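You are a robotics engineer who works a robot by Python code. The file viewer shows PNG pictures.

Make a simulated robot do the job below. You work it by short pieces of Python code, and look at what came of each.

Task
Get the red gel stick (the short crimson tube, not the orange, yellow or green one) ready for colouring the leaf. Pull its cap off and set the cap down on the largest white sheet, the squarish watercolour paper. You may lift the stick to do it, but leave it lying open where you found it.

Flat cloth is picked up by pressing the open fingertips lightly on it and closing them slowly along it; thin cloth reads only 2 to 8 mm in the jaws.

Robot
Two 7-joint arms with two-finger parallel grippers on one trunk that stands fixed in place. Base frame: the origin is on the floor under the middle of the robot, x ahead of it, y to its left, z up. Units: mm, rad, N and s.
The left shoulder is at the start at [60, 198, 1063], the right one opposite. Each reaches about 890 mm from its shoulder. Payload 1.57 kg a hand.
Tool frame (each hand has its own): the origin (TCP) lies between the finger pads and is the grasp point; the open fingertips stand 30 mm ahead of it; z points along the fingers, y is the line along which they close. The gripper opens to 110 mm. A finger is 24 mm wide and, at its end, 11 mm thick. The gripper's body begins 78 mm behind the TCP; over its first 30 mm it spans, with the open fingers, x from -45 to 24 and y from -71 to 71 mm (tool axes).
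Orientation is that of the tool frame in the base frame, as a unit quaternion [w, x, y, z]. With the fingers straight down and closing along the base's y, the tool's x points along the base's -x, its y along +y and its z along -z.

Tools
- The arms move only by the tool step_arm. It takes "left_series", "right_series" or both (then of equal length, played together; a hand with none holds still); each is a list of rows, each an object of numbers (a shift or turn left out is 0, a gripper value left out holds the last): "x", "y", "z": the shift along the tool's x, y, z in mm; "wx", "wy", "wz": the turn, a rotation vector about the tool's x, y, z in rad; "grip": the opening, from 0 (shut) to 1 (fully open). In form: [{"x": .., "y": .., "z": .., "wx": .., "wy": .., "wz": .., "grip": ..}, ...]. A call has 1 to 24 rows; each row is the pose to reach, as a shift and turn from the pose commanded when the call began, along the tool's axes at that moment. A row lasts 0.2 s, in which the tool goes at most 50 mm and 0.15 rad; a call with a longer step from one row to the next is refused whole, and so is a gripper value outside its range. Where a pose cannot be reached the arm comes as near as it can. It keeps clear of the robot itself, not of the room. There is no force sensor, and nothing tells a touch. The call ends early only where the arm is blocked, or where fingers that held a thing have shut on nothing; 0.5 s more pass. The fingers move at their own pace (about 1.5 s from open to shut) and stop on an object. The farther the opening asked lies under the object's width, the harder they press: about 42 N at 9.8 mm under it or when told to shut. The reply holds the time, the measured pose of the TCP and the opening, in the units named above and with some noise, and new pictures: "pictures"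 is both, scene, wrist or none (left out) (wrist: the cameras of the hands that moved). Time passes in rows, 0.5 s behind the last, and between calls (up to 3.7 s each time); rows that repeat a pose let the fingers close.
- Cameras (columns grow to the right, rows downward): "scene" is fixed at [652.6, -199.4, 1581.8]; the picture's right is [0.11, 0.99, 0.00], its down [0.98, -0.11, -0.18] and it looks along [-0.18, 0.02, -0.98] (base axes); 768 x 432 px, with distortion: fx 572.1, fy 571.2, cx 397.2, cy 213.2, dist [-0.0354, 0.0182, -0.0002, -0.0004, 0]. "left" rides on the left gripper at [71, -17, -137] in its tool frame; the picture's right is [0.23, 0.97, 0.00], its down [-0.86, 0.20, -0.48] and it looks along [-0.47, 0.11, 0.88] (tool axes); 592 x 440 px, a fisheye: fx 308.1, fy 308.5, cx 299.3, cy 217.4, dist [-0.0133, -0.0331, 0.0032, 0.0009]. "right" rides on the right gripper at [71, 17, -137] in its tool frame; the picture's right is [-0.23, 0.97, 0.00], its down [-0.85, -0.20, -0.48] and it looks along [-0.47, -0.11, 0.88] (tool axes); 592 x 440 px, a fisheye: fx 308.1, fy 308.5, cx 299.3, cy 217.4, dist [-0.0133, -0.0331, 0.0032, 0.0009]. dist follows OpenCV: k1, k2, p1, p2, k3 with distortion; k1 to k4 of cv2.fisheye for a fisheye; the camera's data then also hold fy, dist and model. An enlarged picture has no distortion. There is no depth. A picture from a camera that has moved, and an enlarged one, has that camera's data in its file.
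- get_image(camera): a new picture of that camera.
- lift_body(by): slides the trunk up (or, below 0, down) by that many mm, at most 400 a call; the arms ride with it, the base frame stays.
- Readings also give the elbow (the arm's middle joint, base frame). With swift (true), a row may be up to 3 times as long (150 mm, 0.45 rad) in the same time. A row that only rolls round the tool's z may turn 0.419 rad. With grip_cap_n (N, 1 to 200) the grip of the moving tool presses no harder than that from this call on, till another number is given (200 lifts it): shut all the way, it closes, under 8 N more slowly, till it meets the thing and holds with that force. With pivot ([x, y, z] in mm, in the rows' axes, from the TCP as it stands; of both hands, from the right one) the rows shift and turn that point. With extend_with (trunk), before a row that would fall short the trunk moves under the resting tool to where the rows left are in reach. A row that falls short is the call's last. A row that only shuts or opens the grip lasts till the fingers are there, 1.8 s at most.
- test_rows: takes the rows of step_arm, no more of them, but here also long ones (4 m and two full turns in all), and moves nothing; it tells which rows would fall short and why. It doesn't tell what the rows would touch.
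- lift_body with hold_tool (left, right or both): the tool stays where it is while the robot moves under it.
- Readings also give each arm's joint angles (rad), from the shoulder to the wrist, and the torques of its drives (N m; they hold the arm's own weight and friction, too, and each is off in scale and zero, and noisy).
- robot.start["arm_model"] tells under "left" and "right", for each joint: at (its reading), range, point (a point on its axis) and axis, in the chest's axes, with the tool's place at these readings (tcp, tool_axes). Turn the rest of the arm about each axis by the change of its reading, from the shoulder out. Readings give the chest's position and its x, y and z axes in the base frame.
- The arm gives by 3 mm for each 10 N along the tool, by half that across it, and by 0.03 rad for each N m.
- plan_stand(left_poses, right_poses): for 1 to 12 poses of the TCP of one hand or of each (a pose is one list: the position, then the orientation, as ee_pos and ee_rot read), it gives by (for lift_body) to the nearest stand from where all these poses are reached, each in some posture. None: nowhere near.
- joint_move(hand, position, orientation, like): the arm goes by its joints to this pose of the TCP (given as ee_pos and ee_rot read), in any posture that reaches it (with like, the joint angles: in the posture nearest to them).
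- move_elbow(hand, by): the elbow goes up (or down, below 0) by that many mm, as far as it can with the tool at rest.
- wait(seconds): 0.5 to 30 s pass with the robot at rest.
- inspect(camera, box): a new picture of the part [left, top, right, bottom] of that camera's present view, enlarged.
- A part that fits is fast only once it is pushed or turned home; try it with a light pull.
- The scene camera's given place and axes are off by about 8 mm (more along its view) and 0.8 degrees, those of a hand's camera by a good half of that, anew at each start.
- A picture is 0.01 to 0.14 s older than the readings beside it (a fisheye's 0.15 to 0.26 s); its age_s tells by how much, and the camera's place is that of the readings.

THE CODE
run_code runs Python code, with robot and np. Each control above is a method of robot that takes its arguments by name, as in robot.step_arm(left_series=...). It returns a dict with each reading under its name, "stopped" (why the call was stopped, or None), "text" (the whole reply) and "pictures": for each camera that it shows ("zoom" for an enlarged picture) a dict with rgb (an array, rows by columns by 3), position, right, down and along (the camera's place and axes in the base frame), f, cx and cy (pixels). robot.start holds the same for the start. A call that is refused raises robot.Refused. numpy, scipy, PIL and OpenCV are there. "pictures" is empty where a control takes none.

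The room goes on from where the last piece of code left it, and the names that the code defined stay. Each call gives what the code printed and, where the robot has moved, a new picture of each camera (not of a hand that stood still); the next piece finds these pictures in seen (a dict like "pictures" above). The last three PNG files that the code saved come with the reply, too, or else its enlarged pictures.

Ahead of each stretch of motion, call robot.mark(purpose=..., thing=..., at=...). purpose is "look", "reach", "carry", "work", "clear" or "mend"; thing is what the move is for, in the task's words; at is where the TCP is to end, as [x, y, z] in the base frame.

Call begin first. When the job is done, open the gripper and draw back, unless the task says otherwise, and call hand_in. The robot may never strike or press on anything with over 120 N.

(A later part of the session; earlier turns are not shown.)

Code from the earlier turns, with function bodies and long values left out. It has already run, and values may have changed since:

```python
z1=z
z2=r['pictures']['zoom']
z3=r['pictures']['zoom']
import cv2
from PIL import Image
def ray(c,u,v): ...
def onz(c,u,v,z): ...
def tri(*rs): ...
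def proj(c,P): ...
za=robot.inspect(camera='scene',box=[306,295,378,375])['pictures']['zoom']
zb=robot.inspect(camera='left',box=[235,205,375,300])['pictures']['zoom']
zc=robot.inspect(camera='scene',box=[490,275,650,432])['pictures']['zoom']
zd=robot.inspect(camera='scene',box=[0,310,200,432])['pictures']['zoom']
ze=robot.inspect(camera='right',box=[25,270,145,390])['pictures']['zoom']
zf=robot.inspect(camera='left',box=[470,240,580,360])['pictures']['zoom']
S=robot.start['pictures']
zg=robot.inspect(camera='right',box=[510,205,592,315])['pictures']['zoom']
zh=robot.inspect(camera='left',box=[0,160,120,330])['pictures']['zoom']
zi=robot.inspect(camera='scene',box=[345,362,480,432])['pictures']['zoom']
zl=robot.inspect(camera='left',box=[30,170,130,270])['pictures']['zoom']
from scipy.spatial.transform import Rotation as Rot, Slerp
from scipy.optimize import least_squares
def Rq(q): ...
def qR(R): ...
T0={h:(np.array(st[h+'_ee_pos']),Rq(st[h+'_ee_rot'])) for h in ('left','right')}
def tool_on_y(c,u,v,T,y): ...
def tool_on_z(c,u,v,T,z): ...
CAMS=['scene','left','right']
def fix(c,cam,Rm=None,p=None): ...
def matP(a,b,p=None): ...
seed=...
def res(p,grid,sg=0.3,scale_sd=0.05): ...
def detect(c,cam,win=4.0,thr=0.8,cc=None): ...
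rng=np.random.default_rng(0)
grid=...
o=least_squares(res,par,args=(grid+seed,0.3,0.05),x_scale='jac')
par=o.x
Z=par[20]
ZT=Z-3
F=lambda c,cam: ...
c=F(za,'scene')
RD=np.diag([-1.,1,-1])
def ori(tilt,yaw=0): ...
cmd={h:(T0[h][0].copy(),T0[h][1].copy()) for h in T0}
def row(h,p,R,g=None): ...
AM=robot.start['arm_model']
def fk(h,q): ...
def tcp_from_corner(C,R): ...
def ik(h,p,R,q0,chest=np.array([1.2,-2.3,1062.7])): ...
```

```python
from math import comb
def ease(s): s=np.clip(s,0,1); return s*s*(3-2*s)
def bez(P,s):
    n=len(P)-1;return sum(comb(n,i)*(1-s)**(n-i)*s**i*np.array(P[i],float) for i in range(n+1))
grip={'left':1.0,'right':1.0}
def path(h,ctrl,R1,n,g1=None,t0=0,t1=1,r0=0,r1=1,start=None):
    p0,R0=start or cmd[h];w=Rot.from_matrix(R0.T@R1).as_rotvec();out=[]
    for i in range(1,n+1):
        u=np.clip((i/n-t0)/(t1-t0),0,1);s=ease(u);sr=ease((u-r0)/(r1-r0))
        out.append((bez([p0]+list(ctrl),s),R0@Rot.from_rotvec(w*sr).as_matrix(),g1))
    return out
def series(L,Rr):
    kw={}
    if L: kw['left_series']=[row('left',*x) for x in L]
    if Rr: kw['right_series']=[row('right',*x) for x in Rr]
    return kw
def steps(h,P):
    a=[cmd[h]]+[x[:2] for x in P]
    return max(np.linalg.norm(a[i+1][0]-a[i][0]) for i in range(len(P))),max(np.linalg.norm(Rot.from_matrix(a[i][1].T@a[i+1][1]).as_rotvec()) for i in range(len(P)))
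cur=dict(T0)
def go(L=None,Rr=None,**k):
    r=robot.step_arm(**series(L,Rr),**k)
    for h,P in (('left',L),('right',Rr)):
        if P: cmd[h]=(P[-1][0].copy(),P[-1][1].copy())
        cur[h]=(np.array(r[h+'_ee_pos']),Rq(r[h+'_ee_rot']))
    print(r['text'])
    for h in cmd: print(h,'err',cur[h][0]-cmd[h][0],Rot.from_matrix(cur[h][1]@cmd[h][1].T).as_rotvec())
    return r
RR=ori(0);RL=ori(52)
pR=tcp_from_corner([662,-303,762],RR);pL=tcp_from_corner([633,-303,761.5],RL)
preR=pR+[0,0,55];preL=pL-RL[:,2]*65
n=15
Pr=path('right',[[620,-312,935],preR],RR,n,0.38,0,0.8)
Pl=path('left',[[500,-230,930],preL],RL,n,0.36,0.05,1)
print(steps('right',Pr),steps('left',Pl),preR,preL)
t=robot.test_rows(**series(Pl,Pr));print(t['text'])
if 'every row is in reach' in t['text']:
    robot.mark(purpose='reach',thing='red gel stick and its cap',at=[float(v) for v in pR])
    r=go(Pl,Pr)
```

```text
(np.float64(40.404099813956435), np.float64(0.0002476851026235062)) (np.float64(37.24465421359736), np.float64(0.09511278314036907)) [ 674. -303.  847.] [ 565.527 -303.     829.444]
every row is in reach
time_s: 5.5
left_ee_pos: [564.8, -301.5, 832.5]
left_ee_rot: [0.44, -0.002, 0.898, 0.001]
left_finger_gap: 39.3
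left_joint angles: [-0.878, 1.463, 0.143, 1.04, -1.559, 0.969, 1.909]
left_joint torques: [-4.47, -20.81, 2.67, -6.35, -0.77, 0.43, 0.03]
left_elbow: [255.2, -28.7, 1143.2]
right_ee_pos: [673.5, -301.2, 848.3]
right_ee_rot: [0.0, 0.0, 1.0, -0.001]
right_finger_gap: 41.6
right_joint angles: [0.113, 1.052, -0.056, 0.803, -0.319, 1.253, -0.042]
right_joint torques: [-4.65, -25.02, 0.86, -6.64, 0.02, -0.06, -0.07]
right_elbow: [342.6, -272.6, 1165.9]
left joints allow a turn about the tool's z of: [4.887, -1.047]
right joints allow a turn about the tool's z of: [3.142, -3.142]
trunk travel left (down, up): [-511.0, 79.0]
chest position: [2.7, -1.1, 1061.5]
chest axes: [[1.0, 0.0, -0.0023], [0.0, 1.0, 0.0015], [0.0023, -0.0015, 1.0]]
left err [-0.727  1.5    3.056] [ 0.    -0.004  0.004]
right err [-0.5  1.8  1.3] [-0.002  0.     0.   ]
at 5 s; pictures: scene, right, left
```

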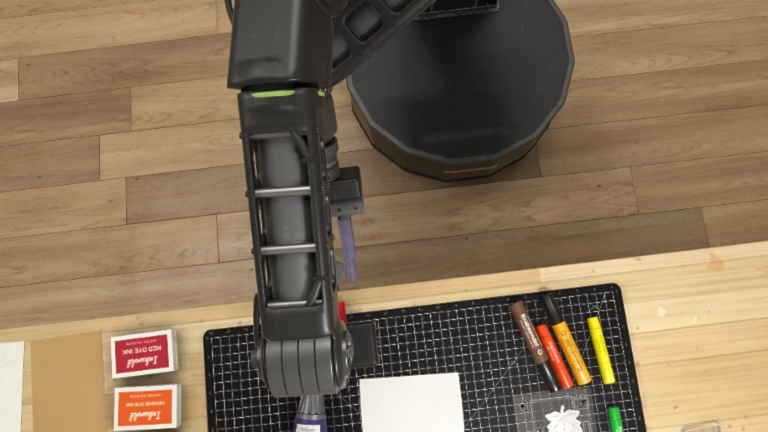

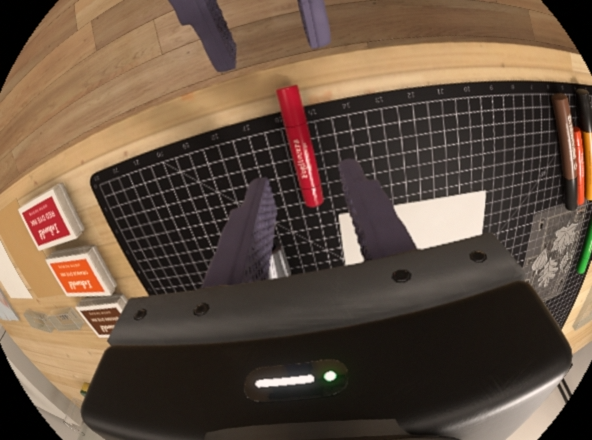

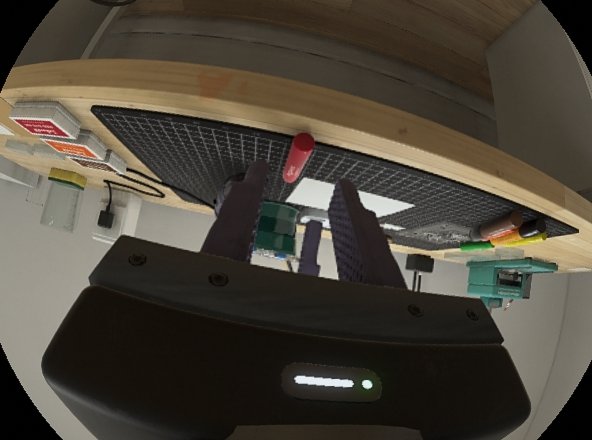

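```python
def zoom(cam,box):
    r=robot.inspect(camera=cam,box=box);z=r['pictures']['zoom']
    if cam!='scene': z['Rm']=cur[cam][1]
    return z
r=robot.get_image(camera='right');print(r['text'])
g1=zoom('right',[225,70,385,230]);g2=zoom('left',[240,115,370,245]);g3=zoom('left',[275,130,435,290])
g4=zoom('right',[90,130,250,290]);g5=zoom('right',[370,70,540,240])
print(g1['position'],g2['position'],seen['right']['position'],seen['left']['position'])
Image.fromarray(g1['rgb']).save('a.png');Image.fromarray(g2['rgb']).save('b.png');Image.fromarray(g3['rgb']).save('c.png')
```

```text
taken
[ 602.3 -284.9  984.6] [ 413.7 -319.8  861.4] [ 602.3 -284.9  984.6] [ 413.7 -319.8  861.4]
at 5 s; pictures: a.png, b.png, c.png
```

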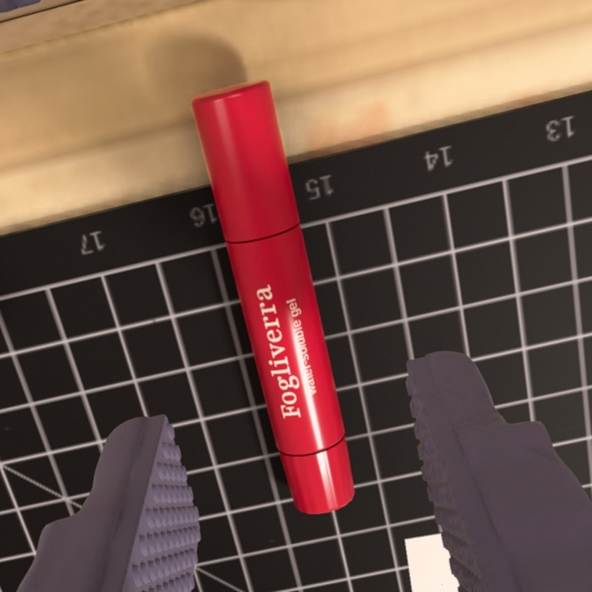

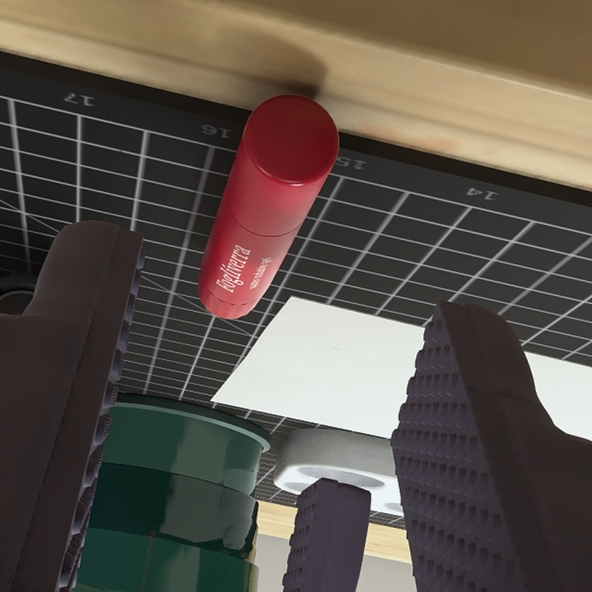

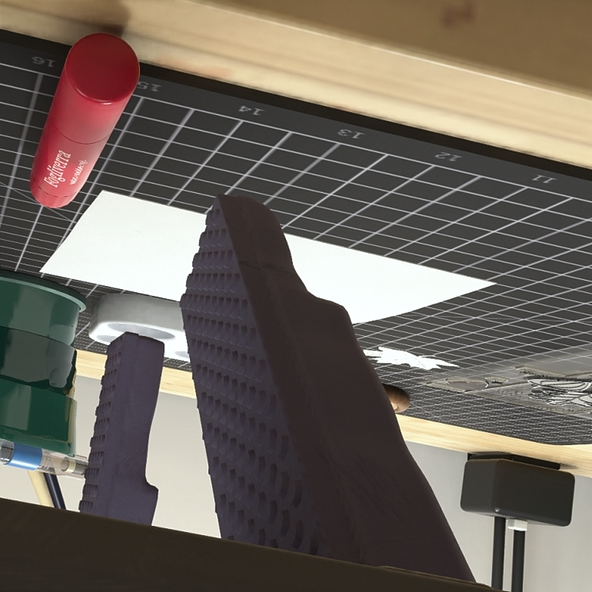

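```python
grid2=[]
for c,cam in [(g1,'right'),(g4,'right'),(g5,'right'),(g2,'left'),(g3,'left')]:
    d=detect(c,cam,win=5.5,thr=0.7);print(cam,len(d))
    idx=rng.permutation(len(d))[:18];grid2+=[d[i] for i in idx]
T1=dict(cur)
tips2=[(g1,'right','right',1,-20.8,166,415),(g1,'right','right',1,20.8,408,362),(g2,'left','left',1,-19.65,142,234),(g2,'left','left',1,19.65,440,302),(g2,'left','left',-1,19.65,391,440),
       (g2,'left','right',1,20.8,320,478)]
def res2(p):
    r=list(res(p[:24],grid+seed,0.8,0.05));cache={}
    def cc_(c,cam):
        if id(c) not in cache:
            q=p[:24].copy();i=CAMS.index(cam)*6;q[i:i+6]+=p[18+i:24+i];cache[id(c)]=fix(c,cam,p=q)
        return cache[id(c)]
    for c,cam,a,b,u,v in grid2:
        cc=cc_(c,cam);P=matP(a,b,p)
        r+=list((proj(cc,P)-[u,v])/c['f']*((P-cc['position'])@cc['along'])/0.3)
    for c,cam,h,sx,y,u,v in tips2:
        cc=fix(c,cam,p=p) if cam==h else cc_(c,cam)
        P=T1[h][0]+T1[h][1]@np.array([sx*p[23],y+np.sign(y)*0.3,30])
        r+=list((proj(cc,P)-[u,v])/c['f']*((P-cc['position'])@cc['along'])/0.5)
    r+=list(p[24:]/np.tile([.4,.4,.4,.002,.002,.002],2))
    return np.array(r)
o=least_squares(res2,np.r_[par,np.zeros(12)],x_scale='jac');P2=o.x;par=P2[:24].copy();print(P2,o.cost,np.sqrt(np.diag(np.linalg.inv(o.jac.T@o.jac)))[18:24]);print(o.fun[-24:])
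def F2(c,cam):
    q=par.copy();i=CAMS.index(cam)*6;q[i:i+6]+=P2[18+i:24+i];return fix(c,cam,p=q)
Z=par[20]
c=F2(g1,'right')
for n,a,b in [('cap end',(192,101),(269,83)),('seam',(227,241),(300,224)),('knob seam',(279,452),(345,436)),('end',(296,508),(354,496))]:
    A=onz(c,*a,Z+8);B=onz(c,*b,Z+8);print(n,(A+B)/2,np.linalg.norm(A-B))
print('cap end centre',tri(ray(c,230.5,91),ray(F2(g2,'left'),291,139)))
print('paper',[onz(F2(g3,'left'),*p,Z) for p in [(103,190),(496,284),(39,272),(352,325),(180,301)]])
print('cup base',[onz(F2(g2,'left'),*p,Z) for p in [(120,395),(200,404),(270,440)]],'palette',onz(F2(g2,'left'),330,431,Z))
```

```text
right 38
right 80
right 141
left 70
left 77
[  5.528 -13.912  13.162  -0.012   0.011  -0.008  -0.719   1.411   2.827   0.006  -0.009   0.007   0.865  -4.373  -2.655  -0.     -0.004  -0.001 646.508
  90.16  762.521  -0.006  25.244  11.371  -0.288   0.05    3.1    -0.001  -0.005  -0.005   1.146   0.002   0.083  -0.001   0.002   0.005] 199.0345920636423 [0.543 0.382 0.39  0.001 0.026 0.149]
[ 2.037  1.233 -0.376  1.496  2.252 -1.514  2.242 -2.41   3.181  0.445  3.32  -1.217 -0.721  0.124  7.75  -0.542 -2.369 -2.35   2.865  0.005  0.206 -0.44
  0.901  2.278]
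cap end [ 614.861 -301.777  770.521] 15.433307298105643
seam [ 642.313 -301.836  770.521] 15.570168100251111
knob seam [ 690.982 -302.206  770.521] 15.632855659398885
end [ 706.198 -302.381  770.521] 14.040301816633471
cap end centre (array([ 614.451, -302.149,  775.294]), [0.7246400042712056, 0.7246400042711695])
paper [array([ 739.921, -285.229,  762.521]), array([ 748.688, -143.81 ,  762.521]), array([ 891.225, -291.998,  762.521]), array([ 862.979, -149.369,  762.521]), array([ 889.874, -224.115,  762.521])]
cup base [array([ 914.943, -324.509,  762.521]), array([ 900.286, -294.89 ,  762.521]), array([ 943.437, -262.212,  762.521])] palette [ 899.874 -245.337  762.521]
at 5 s; pictures: none, as the robot has not moved
```

```python
grid2=[(c,cam,a,b-0.5 if cam=='left' else b,u,v) for c,cam,a,b,u,v in grid2]
o=least_squares(res2,np.r_[par,np.zeros(12)],x_scale='jac',loss='soft_l1',f_scale=2);P2=o.x;par=P2[:24].copy();print(P2,o.cost,np.sqrt(np.diag(np.linalg.inv(o.jac.T@o.jac)))[18:24]);print(o.fun[-24:],np.abs(o.fun).max())
Z=par[20]
c=F2(g1,'right')
for n,a,b in [('cap end',(192,101),(269,83)),('seam',(227,241),(300,224)),('knob seam',(279,452),(345,436)),('end',(296,508),(354,496))]:
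    A=onz(c,*a,Z+8);B=onz(c,*b,Z+8);print(n,(A+B)/2,np.linalg.norm(A-B))
print('cap end centre',tri(ray(c,230.5,91),ray(F2(g2,'left'),291,139)))
print('paper',[onz(F2(g3,'left'),*p,Z) for p in [(103,190),(496,284),(39,272),(352,325),(180,301)]])
print('cup base',[onz(F2(g2,'left'),*p,Z) for p in [(120,395),(200,404),(270,440)]],'palette',onz(F2(g2,'left'),330,431,Z))
```

```text
[  2.271 -11.52   18.032  -0.014   0.005  -0.004   1.     -0.569  -2.353   0.002  -0.009  -0.001   0.906  -4.747  -3.461  -0.002  -0.006  -0.002 647.084
  92.276 763.088  -0.     25.404  11.483   3.035   0.462  -0.025  -0.002  -0.003  -0.001  -0.254   0.002  -0.596   0.001  -0.001   0.001] 95.35876874443598 [0.61  0.445 0.465 0.001 0.029 0.187]
[ 2.122  0.013 -0.558  0.417  4.343 -1.466  1.711 -2.481  2.618 -0.479  0.405  0.058  7.587  1.156 -0.062 -0.922 -1.617 -0.299 -0.635  0.004 -1.49   0.468
 -0.538  0.508] 7.587389022234566
cap end [ 617.23  -302.234  771.088] 15.50388082878576
seam [ 644.829 -302.161  771.088] 15.649439564043675
knob seam [ 693.83  -302.299  771.088] 15.727012748878249
end [ 709.168 -302.401  771.088] 14.12869629521053
cap end centre (array([ 617.085, -302.23 ,  770.771]), [0.053576037990354, 0.05357603799037177])
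paper [array([ 729.825, -284.985,  763.088]), array([ 737.779, -143.552,  763.088]), array([ 879.819, -290.959,  763.088]), array([ 851.146, -148.808,  763.088]), array([ 878.134, -223.28 ,  763.088])]
cup base [array([ 903.418, -323.233,  763.088]), array([ 888.788, -293.795,  763.088]), array([ 931.223, -261.017,  763.088])] palette [ 888.126 -244.398  763.088]
at 5 s; pictures: none, as the robot has not moved
```

```python
def mount(h):
    s=1 if h=='left' else -1
    A=np.array([[0.227*s,0.9739,0],[-0.8554,0.1994*s,-0.478],[-0.4656,0.1085*s,0.8783]]).T
    U,_,Vt=np.linalg.svd(A);return np.array([71.1,-16.6*s,-136.9]),U@Vt
def toolfrom(c,h):
    m,A=mount(h);B=np.array([c['right'],c['down'],c['along']]).T;U,_,Vt=np.linalg.svd(B);R=U@Vt@A.T
    return np.array(c['position'])-R@m,R
T0r=dict(T0)
for h in ('left','right'):
    T0[h]=toolfrom(S[h],h);T1[h]=toolfrom(robot.get_image(camera=h)['pictures'][h],h)
    print(h,T0[h][0]-T0r[h][0],Rot.from_matrix(T0[h][1]@T0r[h][1].T).as_rotvec(),T1[h][0]-cur[h][0],Rot.from_matrix(T1[h][1]@cur[h][1].T).as_rotvec(),'vs cmd',T1[h][0]-cmd[h][0],Rot.from_matrix(T1[h][1]@cmd[h][1].T).as_rotvec())
o=least_squares(res2,np.r_[par,np.zeros(12)],x_scale='jac',loss='soft_l1',f_scale=2);P2=o.x;par=P2[:24].copy();print(P2,o.cost,np.sqrt(np.diag(np.linalg.inv(o.jac.T@o.jac)))[18:24]);print(o.fun[-24:],np.abs(o.fun).max())
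Z=par[20]
c=F2(g1,'right')
for n,a,b in [('cap end',(192,101),(269,83)),('seam',(227,241),(300,224)),('knob seam',(279,452),(345,436)),('end',(296,508),(354,496))]:
    A=onz(c,*a,Z+8);B=onz(c,*b,Z+8);print(n,(A+B)/2,np.linalg.norm(A-B))
print('cap end centre',tri(ray(c,230.5,91),ray(F2(g2,'left'),291,139)))
print('paper',[onz(F2(g3,'left'),*p,Z) for p in [(103,190),(496,284),(39,272),(352,325),(180,301)]])
```

```text
left [-1.29  0.75  0.46] [ 0.001 -0.     0.002] [ 0.546 -0.957  1.059] [0.001 0.001 0.   ] vs cmd [-0.181  0.543  4.115] [ 0.001 -0.003  0.005]
right [ 0.103 -0.083 -0.336] [ 0. -0.  0.] [-0.286 -0.862 -0.627] [-0.001  0.001 -0.002] vs cmd [-0.786  0.938  0.673] [-0.003  0.001 -0.002]
[ -0.102 -10.37   18.497  -0.015   0.002  -0.004   0.95   -0.423  -2.158   0.002  -0.008  -0.001   0.912  -5.038  -3.027  -0.002  -0.005  -0.002 647.25
  92.522 762.381  -0.     25.434  11.507   3.541   0.185   0.018  -0.002  -0.003  -0.001  -0.352   0.072  -0.576   0.001  -0.001   0.001] 76.91248647576562 [0.611 0.406 0.472 0.001 0.028 0.17 ]
[ 0.744 -0.488 -1.938  0.01   1.785  0.451 -0.861 -0.525  0.006  1.54  -0.779 -0.366  8.851  0.462  0.044 -0.821 -1.636 -0.283 -0.879  0.179 -1.44   0.525
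 -0.629  0.566] 8.851398521419116
cap end [ 617.363 -302.462  770.381] 15.521979848215826
seam [ 644.995 -302.389  770.381] 15.667919108052297
knob seam [ 694.056 -302.526  770.381] 15.745953127709512
end [ 709.413 -302.628  770.381] 14.145819218822185
cap end centre (array([ 617.214, -302.44 ,  770.098]), [0.036879037382592045, 0.03687903738270784])
paper [array([ 730.044, -285.201,  762.381]), array([ 737.981, -143.666,  762.381]), array([ 879.968, -291.245,  762.381]), array([ 851.281, -149.024,  762.381]), array([ 878.264, -223.537,  762.381])]
at 5 s; pictures: none, as the robot has not moved
```

```python
true={}
for h,i in (('left',24),('right',30)):
    p,R=T1[h];m=mount(h)[0];Q=Rot.from_rotvec(R@P2[i+3:i+6]).as_matrix();cpos=p+R@m+R@P2[i:i+3]
    true[h]=(cpos-Q@R@m,Q@R);print(h,true[h][0],true[h][0]-cmd[h][0],Rot.from_matrix(true[h][1]@cmd[h][1].T).as_rotvec())
off={h:true[h][0]-cmd[h][0] for h in true}
pR=tcp_from_corner([662,-302.5,764.9],RR)-off['right'];pL=tcp_from_corner([632.5,-302.4,765.0],RL)-off['left']
Pr=path('right',[pR],RR,7,None,0,0.86);Pl=path('left',[pL],RL,7,None,0,1)
t=robot.test_rows(**series(Pl,Pr));print(t['text'],pR,pL)
if 'every row is in reach' in t['text']:
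    robot.mark(purpose='reach',thing='red gel stick and its cap',at=[float(v) for v in pR])
    r=go(Pl,Pr)
```

```text
left [ 563.248 -302.016  831.259] [-2.279  0.984  1.815] [ 0.001 -0.006  0.006]
right [ 673.719 -302.213  848.356] [-0.281  0.787  1.356] [-0.004 -0.    -0.003]
every row is in reach [ 674.281 -303.287  793.544] [ 618.526 -303.384  791.111]
time_s: 7.3
left_ee_pos: [617.4, -303.9, 792.7]
left_ee_rot: [0.439, -0.003, 0.898, 0.002]
left_finger_gap: 39.3
left_joint angles: [-0.813, 1.689, 0.143, 0.675, -1.518, 0.911, 1.721]
left_joint torques: [-4.73, -21.81, 1.59, -5.86, -0.98, 0.09, 0.07]
left_elbow: [262.9, -36.9, 1070.9]
right_ee_pos: [673.1, -301.0, 794.7]
right_ee_rot: [-0.001, 0.0, 1.0, -0.001]
right_finger_gap: 41.6
right_joint angles: [0.141, 1.134, -0.063, 0.801, -0.319, 1.168, -0.044]
right_joint torques: [-4.45, -25.26, 0.95, -6.47, 0.06, 0.01, -0.09]
right_elbow: [349.8, -272.3, 1138.7]
left joints allow a turn about the tool's z of: [4.712, -1.222]
right joints allow a turn about the tool's z of: [3.316, -3.142]
trunk travel left (down, up): [-511.0, 79.0]
chest position: [2.9, -1.2, 1061.5]
chest axes: [[1.0, 0.0, -0.0025], [0.0, 1.0, 0.0016], [0.0025, -0.0016, 1.0]]
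left err [-1.126 -0.516  1.589] [ 0.001 -0.002  0.007]
right err [-1.181  2.287  1.156] [-0.002  0.002  0.   ]
at 7 s; pictures: scene, right, left
```

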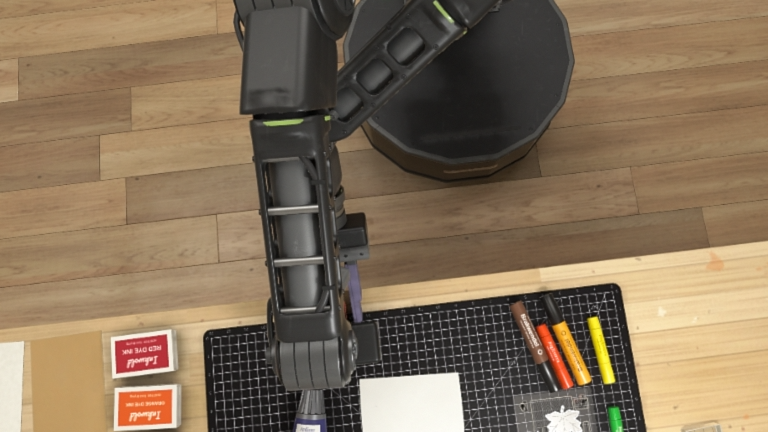

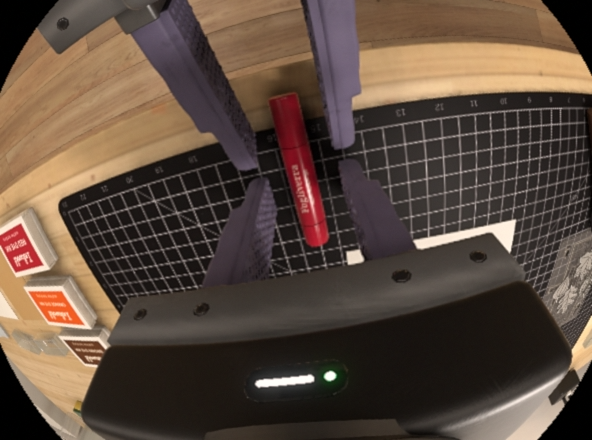

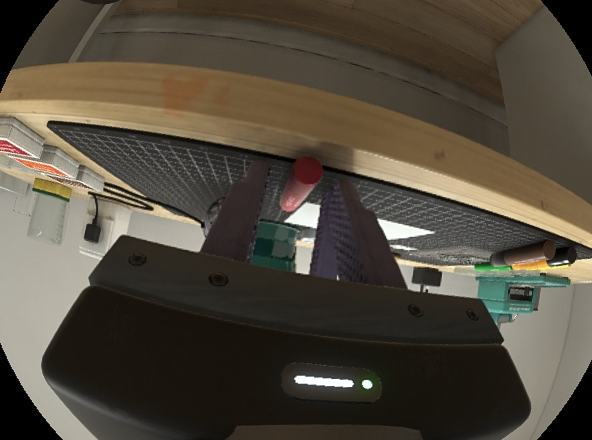

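```python
h1=zoom('right',[215,85,385,255]);h2=zoom('left',[245,125,365,245]);h3=zoom('right',[350,85,520,255]);h4=zoom('right',[70,140,240,310]);h5=zoom('left',[120,110,260,250]);h6=zoom('left',[345,140,485,280])
def locate(h,zs,guess=np.zeros(6),thr=0.7):
    T=toolfrom(robot.get_image(camera=h)['pictures'][h],h);i=CAMS.index(h)*6
    def cc(c,d):
        q=par.copy();q[i:i+6]+=d;return fix(c,h,p=q)
    G=[]
    for c in zs:
        d=detect(c,h,win=5,thr=thr,cc=cc(c,guess));G+=[d[j] for j in rng.permutation(len(d))[:40]]
    def f(d):
        C={id(c):cc(c,d) for c in zs};r=[]
        for c,_,a,b,u,v in G:
            k=C[id(c)];P=matP(a,b);r+=list((proj(k,P)-[u,v])/c['f']*((P-k['position'])@k['along'])/0.2)
        return np.r_[r,d/[4,4,4,.01,.01,.01]]
    o=least_squares(f,guess,x_scale='jac',loss='soft_l1');d=o.x
    p,R=T;m=mount(h)[0];Q=Rot.from_rotvec(R@d[3:]).as_matrix();tp=p+R@m+R@d[:3]-Q@R@m;tR=Q@R
    print(h,len(G),'rms',np.sqrt(np.mean(o.fun**2))*0.2,'d',d,'TCP',tp,'off',tp-cmd[h][0],Rot.from_matrix(tR@cmd[h][1].T).as_rotvec(),'\n  corners',tp+tR@[11.5,0,30],tp+tR@[-11.5,0,30])
    return (tp,tR),(lambda c:cc(c,d)),d
tRr,cR,dR=locate('right',[h1,h3,h4],P2[30:36]);tLl,cL,dL=locate('left',[h2,h5,h6],P2[24:30],0.6)
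print('stick end',tri(ray(cR(h1),*proj(cR(h1),[617.2,-302.4,770.1])),ray(cL(h2),*proj(cL(h2),[617.2,-302.4,770.1]))))
def draw(c,cc,pts,name):
    im=c['rgb'].copy()
    for P in pts:
        u=proj(cc,P);cv2.circle(im,(int(round(u[0])),int(round(u[1]))),2,(0,255,0),-1)
    Image.fromarray(im).save(name)
pts=[[617.2,-302.4,770.1]]+[T[0]+T[1]@[sx*11.5,sy*g/2,30] for T,g in ((tRr,41.6),(tLl,39.3)) for sx in (1,-1) for sy in (1,-1)]
draw(h1,cR(h1),pts,'a.png');draw(h2,cL(h2),pts,'b.png')
```

```text
right 98 rms 0.07176125107091984 d [ 0.965  0.622 -1.173  0.002 -0.    -0.001] TCP [ 673.308 -301.723  795.359] off [-0.972  1.564  1.815] [-0.005  0.001 -0.003] 
  corners [ 661.767 -301.84   765.375] [ 684.767 -301.899  765.344]
left 114 rms 1.8935253200805986 d [ 5.81   0.369 -2.078  0.002 -0.005  0.001] TCP [ 613.026 -303.056  790.122] off [-5.5    0.327 -0.989] [ 0.002 -0.008  0.003] 
  corners [ 629.816 -302.965  762.73 ] [ 643.824 -302.95   780.971]
stick end (array([ 617.2, -302.4,  770.1]), [9.737611658284881e-14, 8.677371341791567e-14])
at 7 s; pictures: a.png, b.png
```

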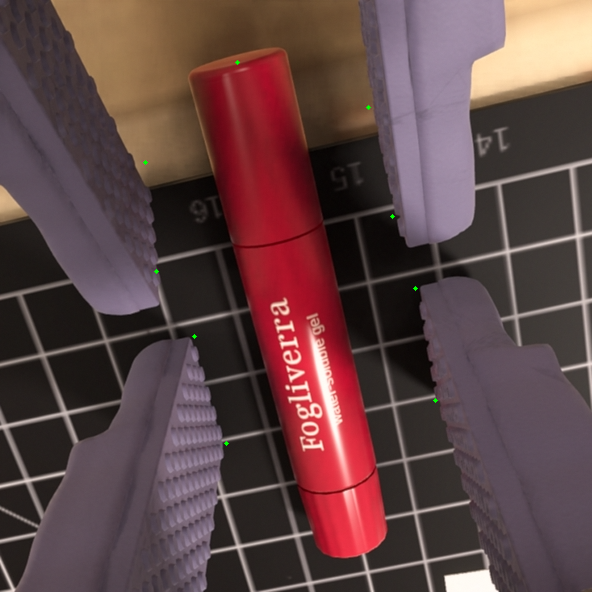

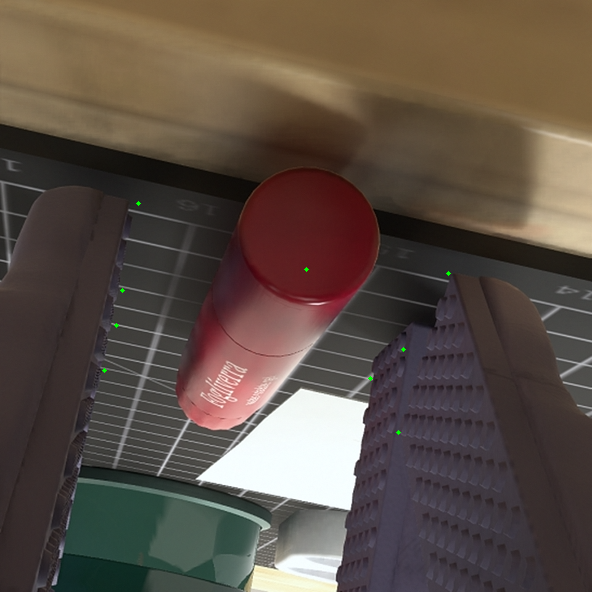

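```python
tLl,cL,dL=locate('left',[h2,h5,h6],np.array([0.5,0,0,-0.002,-0.003,-0.001]),0.7)
print('cap end px',proj(cL(h2),[617.2,-302.4,770.1]),'seen 308,236')
print('right tip px',proj(cL(h2),tRr[0]+tRr[1]@[11.5,21.5,30]),'seen 413,323')
print('left C2 in right cam',[proj(cR(h1),tLl[0]+tLl[1]@[-11.5,s*20.4,30]) for s in (-1,1)],'seen 159,305 406,246')
print('left C1 in right cam',[proj(cR(h1),tLl[0]+tLl[1]@[11.5,s*20.4,30]) for s in (-1,1)],'seen 152,198')
print('paper',[onz(cL(h2),*p,Z) for p in [(301,389),(195,482)]],onz(cR(h1),444,575,Z))
print('cap end',tri(ray(cR(h1),238,62),ray(cL(h2),308,236)))
```

```text
left 103 rms 1.3701930099251662 d [ 1.418 -0.519 -0.728 -0.004 -0.004 -0.003] TCP [ 616.619 -302.719  792.591] off [-1.907  0.665  1.48 ] [ 0.002 -0.007  0.011] 
  corners [ 633.375 -302.481  765.178] [ 647.404 -302.365  783.404]
cap end px [311.419 239.395] seen 308,236
right tip px [411.083 328.109] seen 413,323
left C2 in right cam [array([159.507, 297.415]), array([405.866, 238.943])] seen 159,305 406,246
left C1 in right cam [array([148.11 , 186.779]), array([379.933, 128.408])] seen 152,198
paper [array([ 731.456, -285.019,  762.381]), array([ 891.316, -289.674,  762.381])] [ 728.074 -285.624  762.381]
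cap end (array([ 617.336, -302.566,  769.722]), [0.26424290211472823, 0.26424290211484514])
at 7 s; pictures: none, as the robot has not moved
```

```python
pR=cmd['right'][0]+[0.3,-0.6,-1.0];pL=cmd['left'][0]+[-0.8,0,-1.3]
robot.mark(purpose='reach',thing='red gel stick and its cap',at=[float(v) for v in pL])
r=go([(pL,RL,None),(pL,RL,0)],[(pR,RR,None),(pR,RR,0)],grip_cap_n=30)
k1=zoom('right',[215,85,385,255]);k2=zoom('left',[245,125,365,245])
```

```text
time_s: 8.9
left_ee_pos: [617.6, -302.6, 791.1]
left_ee_rot: [0.438, -0.003, 0.899, 0.001]
left_finger_gap: 15.0
left_joint angles: [-0.812, 1.689, 0.143, 0.675, -1.517, 0.909, 1.721]
left_joint torques: [-5.09, -21.41, 2.79, -5.84, -0.68, 0.05, 0.05]
left_elbow: [262.5, -36.2, 1073.0]
right_ee_pos: [673.4, -302.8, 793.0]
right_ee_rot: [0.001, -0.001, 1.0, 0.0]
right_finger_gap: 15.0
right_joint angles: [0.145, 1.134, -0.061, 0.799, -0.318, 1.164, -0.047]
right_joint torques: [-4.84, -24.1, 1.52, -6.65, 0.41, -0.11, -0.11]
right_elbow: [350.7, -272.4, 1136.4]
left joints allow a turn about the tool's z of: [4.712, -1.222]
right joints allow a turn about the tool's z of: [3.316, -3.142]
trunk travel left (down, up): [-511.0, 79.0]
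chest position: [2.7, -1.2, 1061.6]
chest axes: [[1.0, -0.0001, -0.0022], [0.0001, 1.0, 0.0016], [0.0022, -0.0016, 1.0]]
left err [-0.126  0.784  1.289] [-0.001  0.001  0.006]
right err [-1.181  1.087  0.456] [ 0.    -0.002  0.002]
at 9 s; pictures: scene, right, left, 063_zoom.png, 064_zoom.png
```

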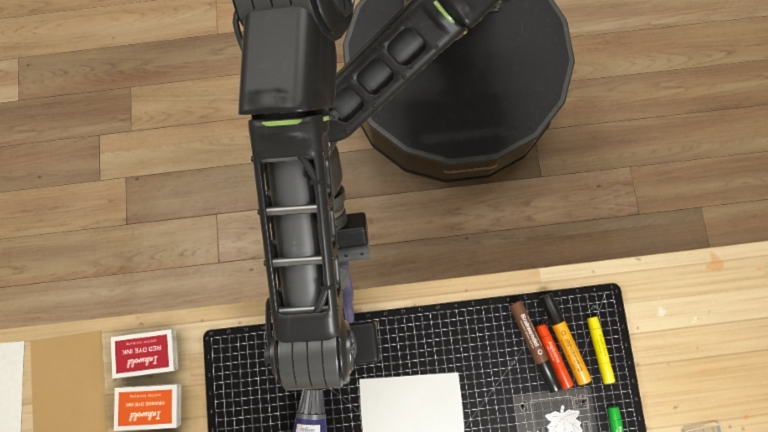

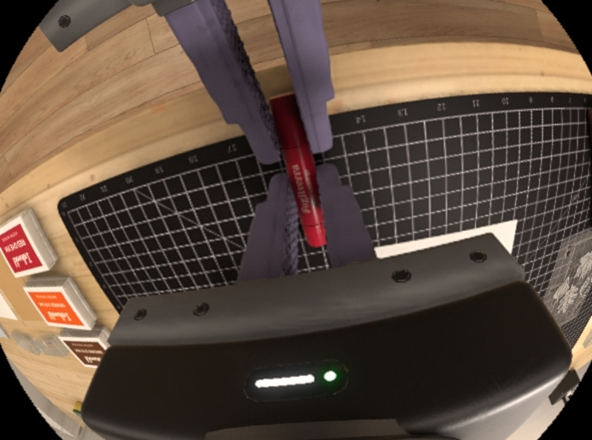

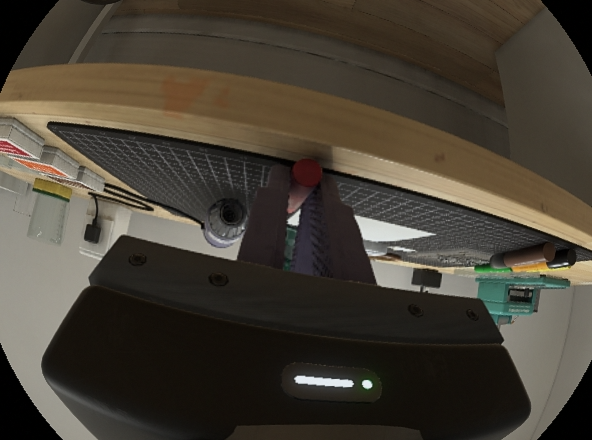

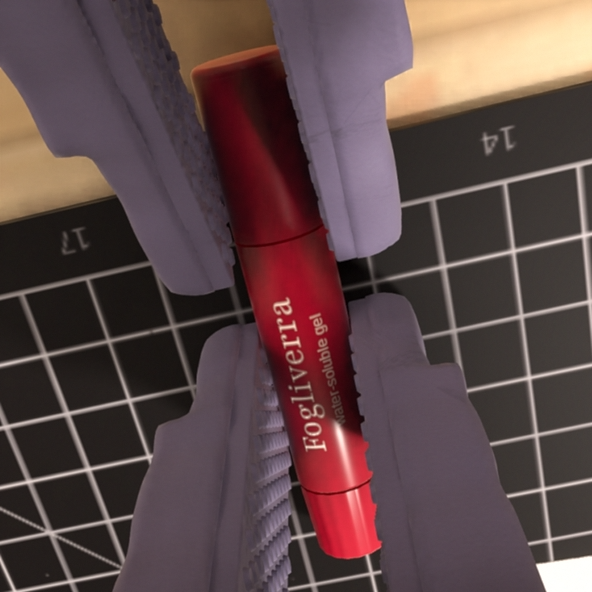

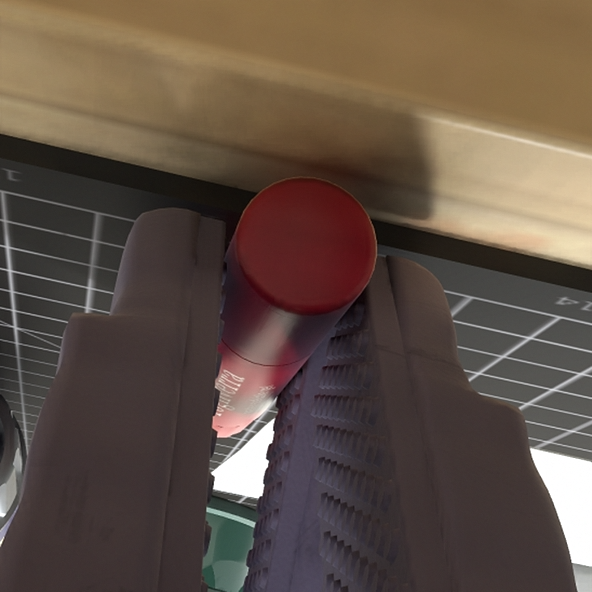

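```python
graspL=cmd['left'][0].copy();graspR=cmd['right'][0].copy()
TgL=toolfrom(seen['left'],'left');print(TgL[0])
Pl=path('left',[graspL+[-36,0,0.3]],RL,10,None)
t=robot.test_rows(**series(Pl,None));print(t['text'])
if 'every row is in reach' in t['text']:
    robot.mark(purpose='work',thing='cap of the red gel stick',at=[float(v) for v in Pl[-1][0]])
    r=go(Pl,None)
    m1=zoom('right',[190,35,410,255]);m2=zoom('left',[245,125,365,245])
```

```text
[ 616.431 -303.074  791.751]
every row is in reach
time_s: 11.4
left_ee_pos: [580.7, -302.7, 792.9]
left_ee_rot: [0.438, -0.003, 0.899, 0.001]
left_finger_gap: 14.9
left_joint angles: [-0.862, 1.587, 0.112, 0.902, -1.548, 0.923, 1.887]
left_joint torques: [-4.96, -21.99, 1.99, -5.69, -0.92, 0.38, 0.08]
left_elbow: [257.8, -37.1, 1105.7]
right_ee_pos: [673.7, -302.6, 793.0]
right_ee_rot: [0.0, 0.0, 1.0, 0.0]
right_finger_gap: 15.0
right_joint angles: [0.145, 1.136, -0.061, 0.796, -0.318, 1.166, -0.049]
right_joint torques: [-4.27, -24.77, 0.91, -5.89, 0.03, 0.02, -0.12]
right_elbow: [350.7, -272.4, 1136.4]
left joints allow a turn about the tool's z of: [4.887, -1.047]
trunk travel left (down, up): [-511.0, 79.0]
chest position: [2.8, -1.2, 1061.5]
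chest axes: [[1.0, 0.0, -0.0023], [0.0, 1.0, 0.0016], [0.0023, -0.0016, 1.0]]
left err [-1.026  0.684  2.789] [-0.001  0.001  0.006]
right err [-0.881  1.287  0.456] [0. 0. 0.]
at 11 s; pictures: scene, left, 068_zoom.png, 069_zoom.png
```

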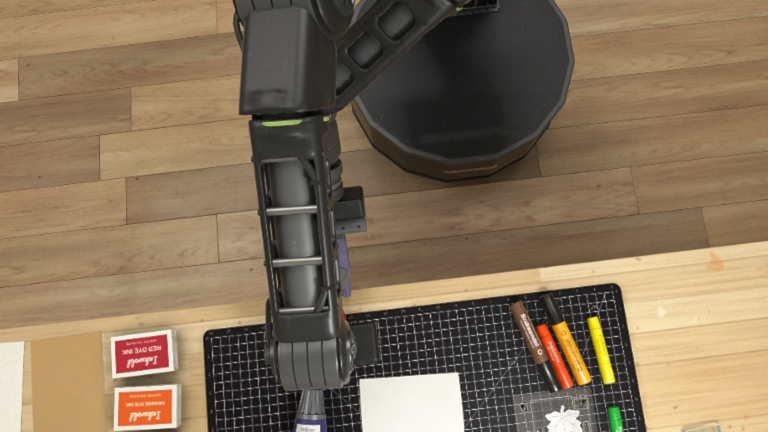

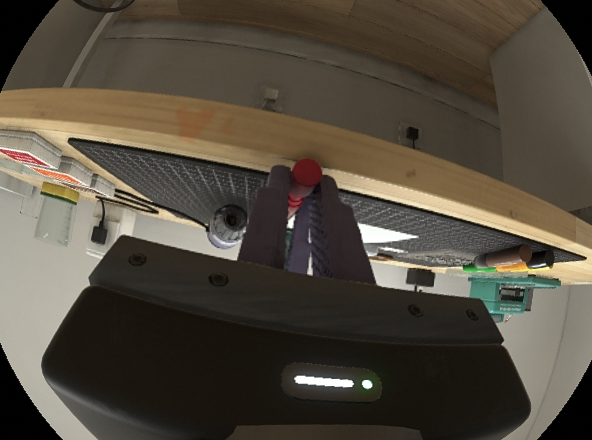

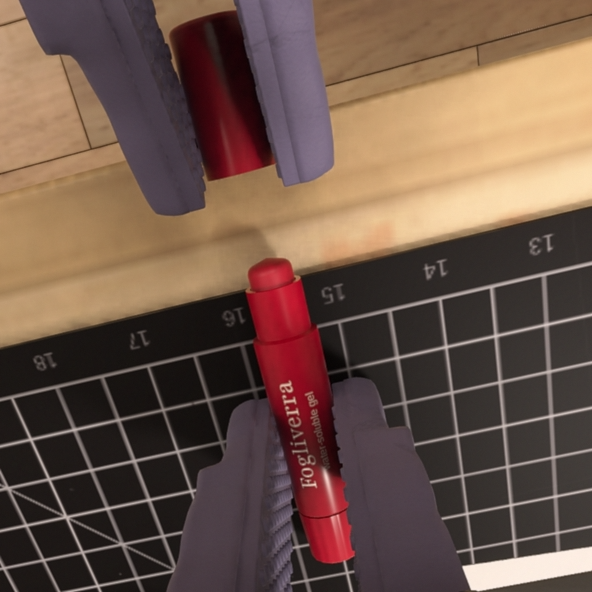

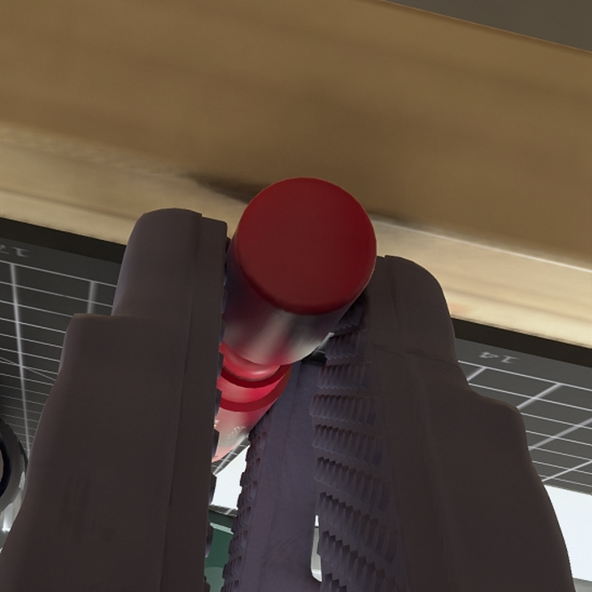

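```python
RL2=ori(52,-35)
capT=RL.T@(np.array([631.2,-302.5,770.1])-graspL)   # cap centre in the commanded tool frame
pP=np.array([790,-203,770.1+0.5])-RL2@capT
p0=cmd['left'][0]
Pl=path('left',[p0+[0,70,45],pP+[-70,50,60],pP+[0,0,4]],RL2,12,None,0,1,0,0.9)
def boxpts(lo,hi,n=7):
    return np.array(np.meshgrid(*[np.linspace(a,b,n) for a,b in zip(lo,hi)])).reshape(3,-1).T
hand=np.vstack([boxpts([-12,-28,-78],[12,28,30]),boxpts([-48,-71,-150],[30,71,-78]),boxpts([45,-45,-165],[100,45,-112]),boxpts([-45,-45,-280],[45,45,-150])])
from scipy.spatial import cKDTree
tree=cKDTree(cmd['right'][0]+hand@RR.T)
cl=[round(tree.query(p+hand@R.T)[0].min()) for p,R,_ in Pl];print(cl,steps('left',Pl),pP)
t=robot.test_rows(**series(Pl+[(pP+[0,0,-2],RL2,None)],None));print(t['text'])
if 'every row is in reach' in t['text'] and min(cl)>25:
    robot.mark(purpose='carry',thing='cap to the watercolour paper',at=[float(v) for v in pP])
    r=go(Pl,None)
    n1=zoom('left',[245,125,365,245]);n2=zoom('scene',[330,345,490,432])
    print(toolfrom(n1 if False else robot.get_image(camera='left')['pictures']['left'],'left')[0],TgL[0])
```

```text
[36, 29, 20, 9, 3, 2, 17, 7, 11, 6, 2, 4] (np.float64(35.03931125728118), np.float64(0.08457083646240876)) [ 778.456 -195.996  790.311]
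every row is in reach
at 11 s; pictures: scene
```

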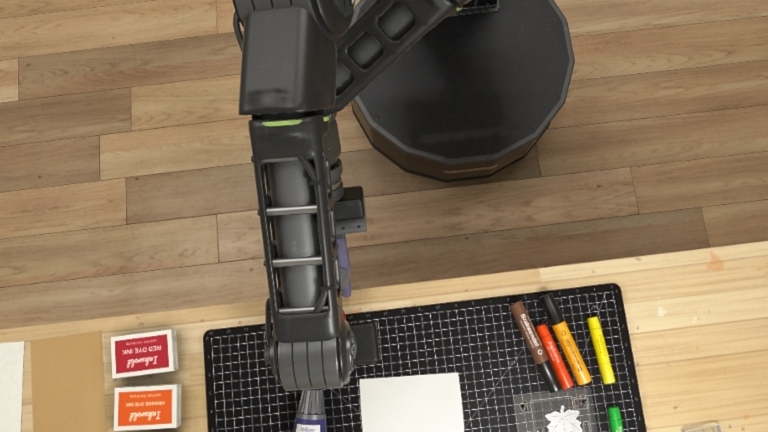

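```python
hand=np.vstack([boxpts([-12,-28,-78],[12,28,30],9),boxpts([-28,-71,-150],[28,71,-78],11),boxpts([-50,-22,-150],[-20,22,-78]),boxpts([45,-40,-165],[98,40,-112],9),boxpts([-45,-45,-280],[45,45,-150],9)])
tree=cKDTree(cmd['right'][0]+hand@RR.T)
print('now',tree.query(cmd['left'][0]+hand@RL.T)[0].min(),'at grasp',tree.query(graspL+hand@RL.T)[0].min())
for yaw,cx,cy in [(-35,790,-195),(-40,790,-198),(-45,790,-200),(-45,785,-195)]:
    RL2=ori(52,yaw);pP=np.array([cx,cy,770.6])-RL2@capT
    Pl=path('left',[p0+[-15,120,25],pP+[-100,70,35],pP+[0,0,4]],RL2,13,None,0,1,0,0.85)
    cl=[round(tree.query(p+hand@R.T)[0].min()) for p,R,_ in Pl]
    print(yaw,cx,cy,cl,steps('left',Pl),robot.test_rows(**series(Pl+[(pP+[0,0,-2],RL2,None)],None))['text'],ik('left',pP,RL2,np.array(r['left_joint angles']))[:2])
    print('   cam',[ (p+R@[71,-17,-137]).round().tolist() for p,R,_ in Pl[5::2]],'lowest of camera box',(pP+boxpts([45,-40,-165],[98,40,-112])@RL2.T)[:,2].min())
c=fix(z2,'scene');print('brown marker',onz(c,475,156,Z+10),onz(c,552,334,Z+10))
```

```text
now 37.17439957343744 at grasp 14.628952410961656
-35 790 -195 [37, 34, 31, 30, 43, 41, 54, 50, 37, 32, 24, 16, 14] (np.float64(30.842500635009735), np.float64(0.08269481013836841)) every row is in reach (array([-0.173,  1.681,  0.676,  0.567, -1.33 ,  0.351,  0.259]), np.float64(0.006492915400150037))
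   cam [[476.0, -148.0, 841.0], [539.0, -103.0, 841.0], [602.0, -96.0, 833.0], [639.0, -112.0, 824.0]] lowest of camera box 782.0400464374684
-40 790 -198 [36, 34, 31, 30, 44, 43, 57, 54, 42, 37, 29, 21, 18] (np.float64(30.766028728081423), np.float64(0.0945083544438497)) every row is in reach (array([-0.149,  1.749,  0.879,  0.463, -1.219,  0.411, -0.115]), np.float64(0.008915957105159748))
   cam [[478.0, -141.0, 841.0], [544.0, -94.0, 841.0], [610.0, -87.0, 833.0], [647.0, -102.0, 824.0]] lowest of camera box 782.0400464374684
-45 790 -200 [36, 34, 31, 31, 46, 46, 58, 59, 48, 43, 35, 27, 24] (np.float64(30.832043774751163), np.float64(0.10632189874933093)) every row is in reach (array([-0.385,  1.79 , -0.533,  0.225, -2.239, -0.503,  2.267]), np.float64(1.4208460717826856))
   cam [[481.0, -135.0, 841.0], [550.0, -86.0, 841.0], [618.0, -77.0, 833.0], [656.0, -92.0, 824.0]] lowest of camera box 782.0400464374684
-45 785 -195 [36, 34, 32, 32, 47, 49, 61, 64, 53, 47, 40, 32, 29] (np.float64(30.488921300256116), np.float64(0.10632189874933093)) every row is in reach (array([-0.433,  1.674, -0.473,  0.466, -2.109, -0.436,  2.06 ]), np.float64(0.005151932201050857))
   cam [[478.0, -133.0, 841.0], [546.0, -82.0, 841.0], [613.0, -72.0, 833.0], [651.0, -87.0, 824.0]] lowest of camera box 782.0400464374684
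brown marker [646.61  -50.5   772.381] [773.158 -16.187 772.381]
at 11 s; pictures: scene
```

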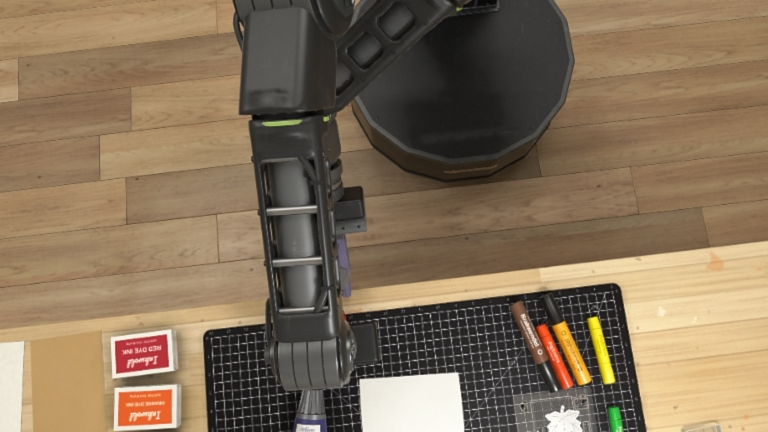

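```python
RL2=ori(52,-33);pP=np.array([786,-193,770.6])-RL2@capT
Pl=path('left',[p0+[-10,115,25],pP+[-100,55,35],pP+[0,0,4]],RL2,12,None,0,1,0,0.85)
cl=[round(tree.query(p+hand@R.T)[0].min()) for p,R,_ in Pl];print(cl,steps('left',Pl),pP)
t=robot.test_rows(**series(Pl+[(pP+[0,0,-2],RL2,None)],None));print(t['text'])
if 'every row is in reach' in t['text'] and min(cl)>=12:
    robot.mark(purpose='carry',thing='cap to the watercolour paper',at=[float(v) for v in pP])
    r=go(Pl,None)
    n1=zoom('left',[245,125,365,245]);n2=zoom('scene',[330,345,490,432])
    Tn=toolfrom(robot.get_image(camera='left')['pictures']['left'],'left');print(Tn[0],TgL[0])
```

```text
[36, 33, 29, 29, 36, 39, 54, 35, 27, 21, 15, 13] (np.float64(32.097188388459315), np.float64(0.08390740342915487)) [ 774.219 -186.403  790.311]
every row is in reach
time_s: 14.2
left_ee_pos: [774.0, -185.7, 796.0]
left_ee_rot: [0.42, 0.253, 0.863, -0.122]
left_finger_gap: 14.9
left_joint angles: [-0.557, 1.569, -0.452, 0.717, -2.264, -0.188, 2.347]
left_joint torques: [-6.62, -22.44, 0.19, -6.74, 0.23, 0.81, 0.02]
left_elbow: [329.5, 49.3, 1086.0]
right_ee_pos: [673.7, -302.6, 793.0]
right_ee_rot: [-0.001, 0.001, 1.0, 0.002]
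right_finger_gap: 15.0
right_joint angles: [0.147, 1.134, -0.059, 0.799, -0.318, 1.164, -0.049]
right_joint torques: [-4.03, -24.31, 0.98, -6.05, -0.04, 0.02, -0.15]
right_elbow: [350.0, -274.7, 1140.1]
left joints allow a turn about the tool's z of: [5.76, -0.873]
trunk travel left (down, up): [-511.0, 79.0]
chest position: [2.4, -1.2, 1063.5]
chest axes: [[1.0, 0.0, -0.0028], [0.0, 1.0, 0.0011], [0.0028, -0.0011, 1.0]]
left err [-0.219  0.703  1.689] [0.003 0.001 0.007]
right err [-0.881  1.287  0.456] [ 0.004  0.002 -0.002]
[ 772.593 -186.618  795.487] [ 616.431 -303.074  791.751]
at 14 s; pictures: scene, left, 080_zoom.png, 081_zoom.png
```

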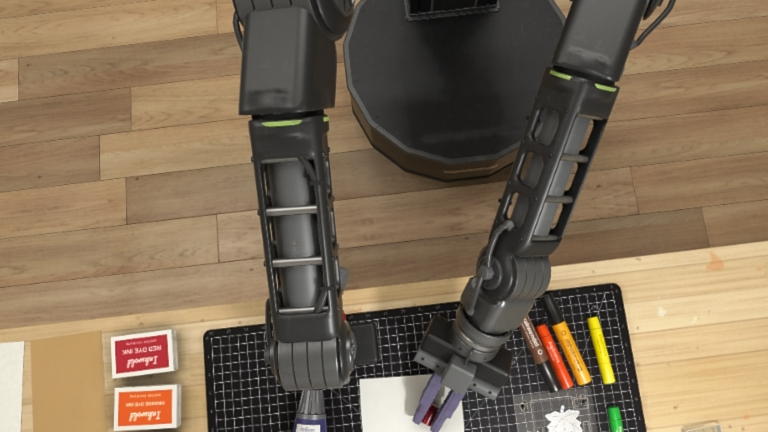

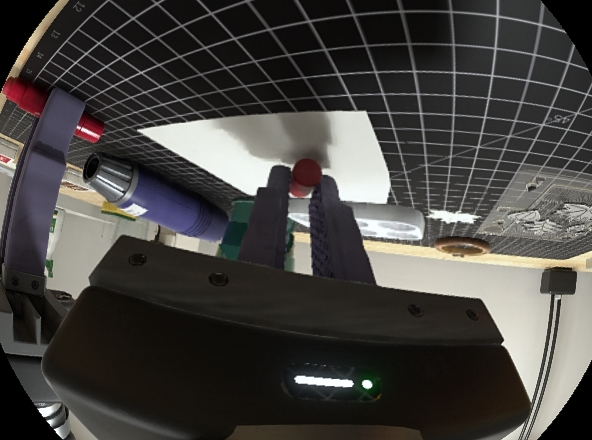

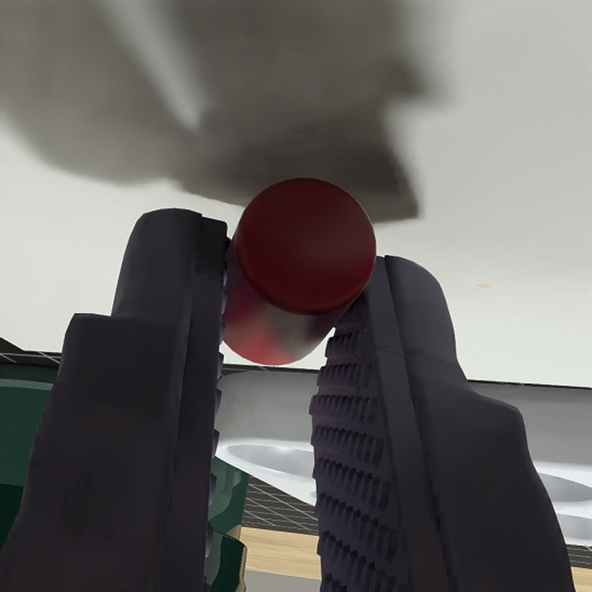

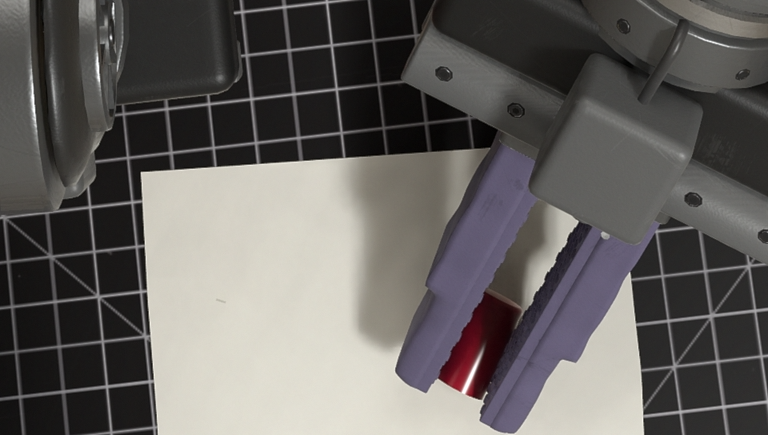

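```python
q1=zoom('left',[150,10,290,130]);q2=zoom('left',[380,50,520,190]);q3=zoom('left',[70,50,200,160])
tL2,cL2,dL2=locate('left',[q1,q2,q3],np.zeros(6),0.75)
print('cap end at grasp in tool frame', tool_on_z(cL2(n1),306,244,tL2,13.3))
E=tL2[0]+tL2[1]@tool_on_z(cL2(n1),306,244,tL2,13.3);print('cap end centre',E,'gap',E[2]-7.8-Z)
q4=zoom('left',[0,60,125,175]);q5=zoom('left',[325,95,435,215])
Image.fromarray(q4['rgb']).save('a.png');Image.fromarray(q5['rgb']).save('b.png');Image.fromarray(q3['rgb']).save('c.png')
```

```text
left 113 rms 0.06887787433974464 d [-1.244  1.815 -2.442 -0.003  0.007 -0.   ] TCP [ 772.602 -183.985  796.878] off [-1.617  2.418  2.567] [0.006 0.005 0.009] 
  corners [ 786.421 -192.712  769.217] [ 798.468 -200.421  787.23 ]
cap end at grasp in tool frame [17.142 -0.295 13.3  ]
cap end centre [ 772.262 -184.067  775.182] gap 5.001142147648693
at 14 s; pictures: a.png, b.png, c.png
```

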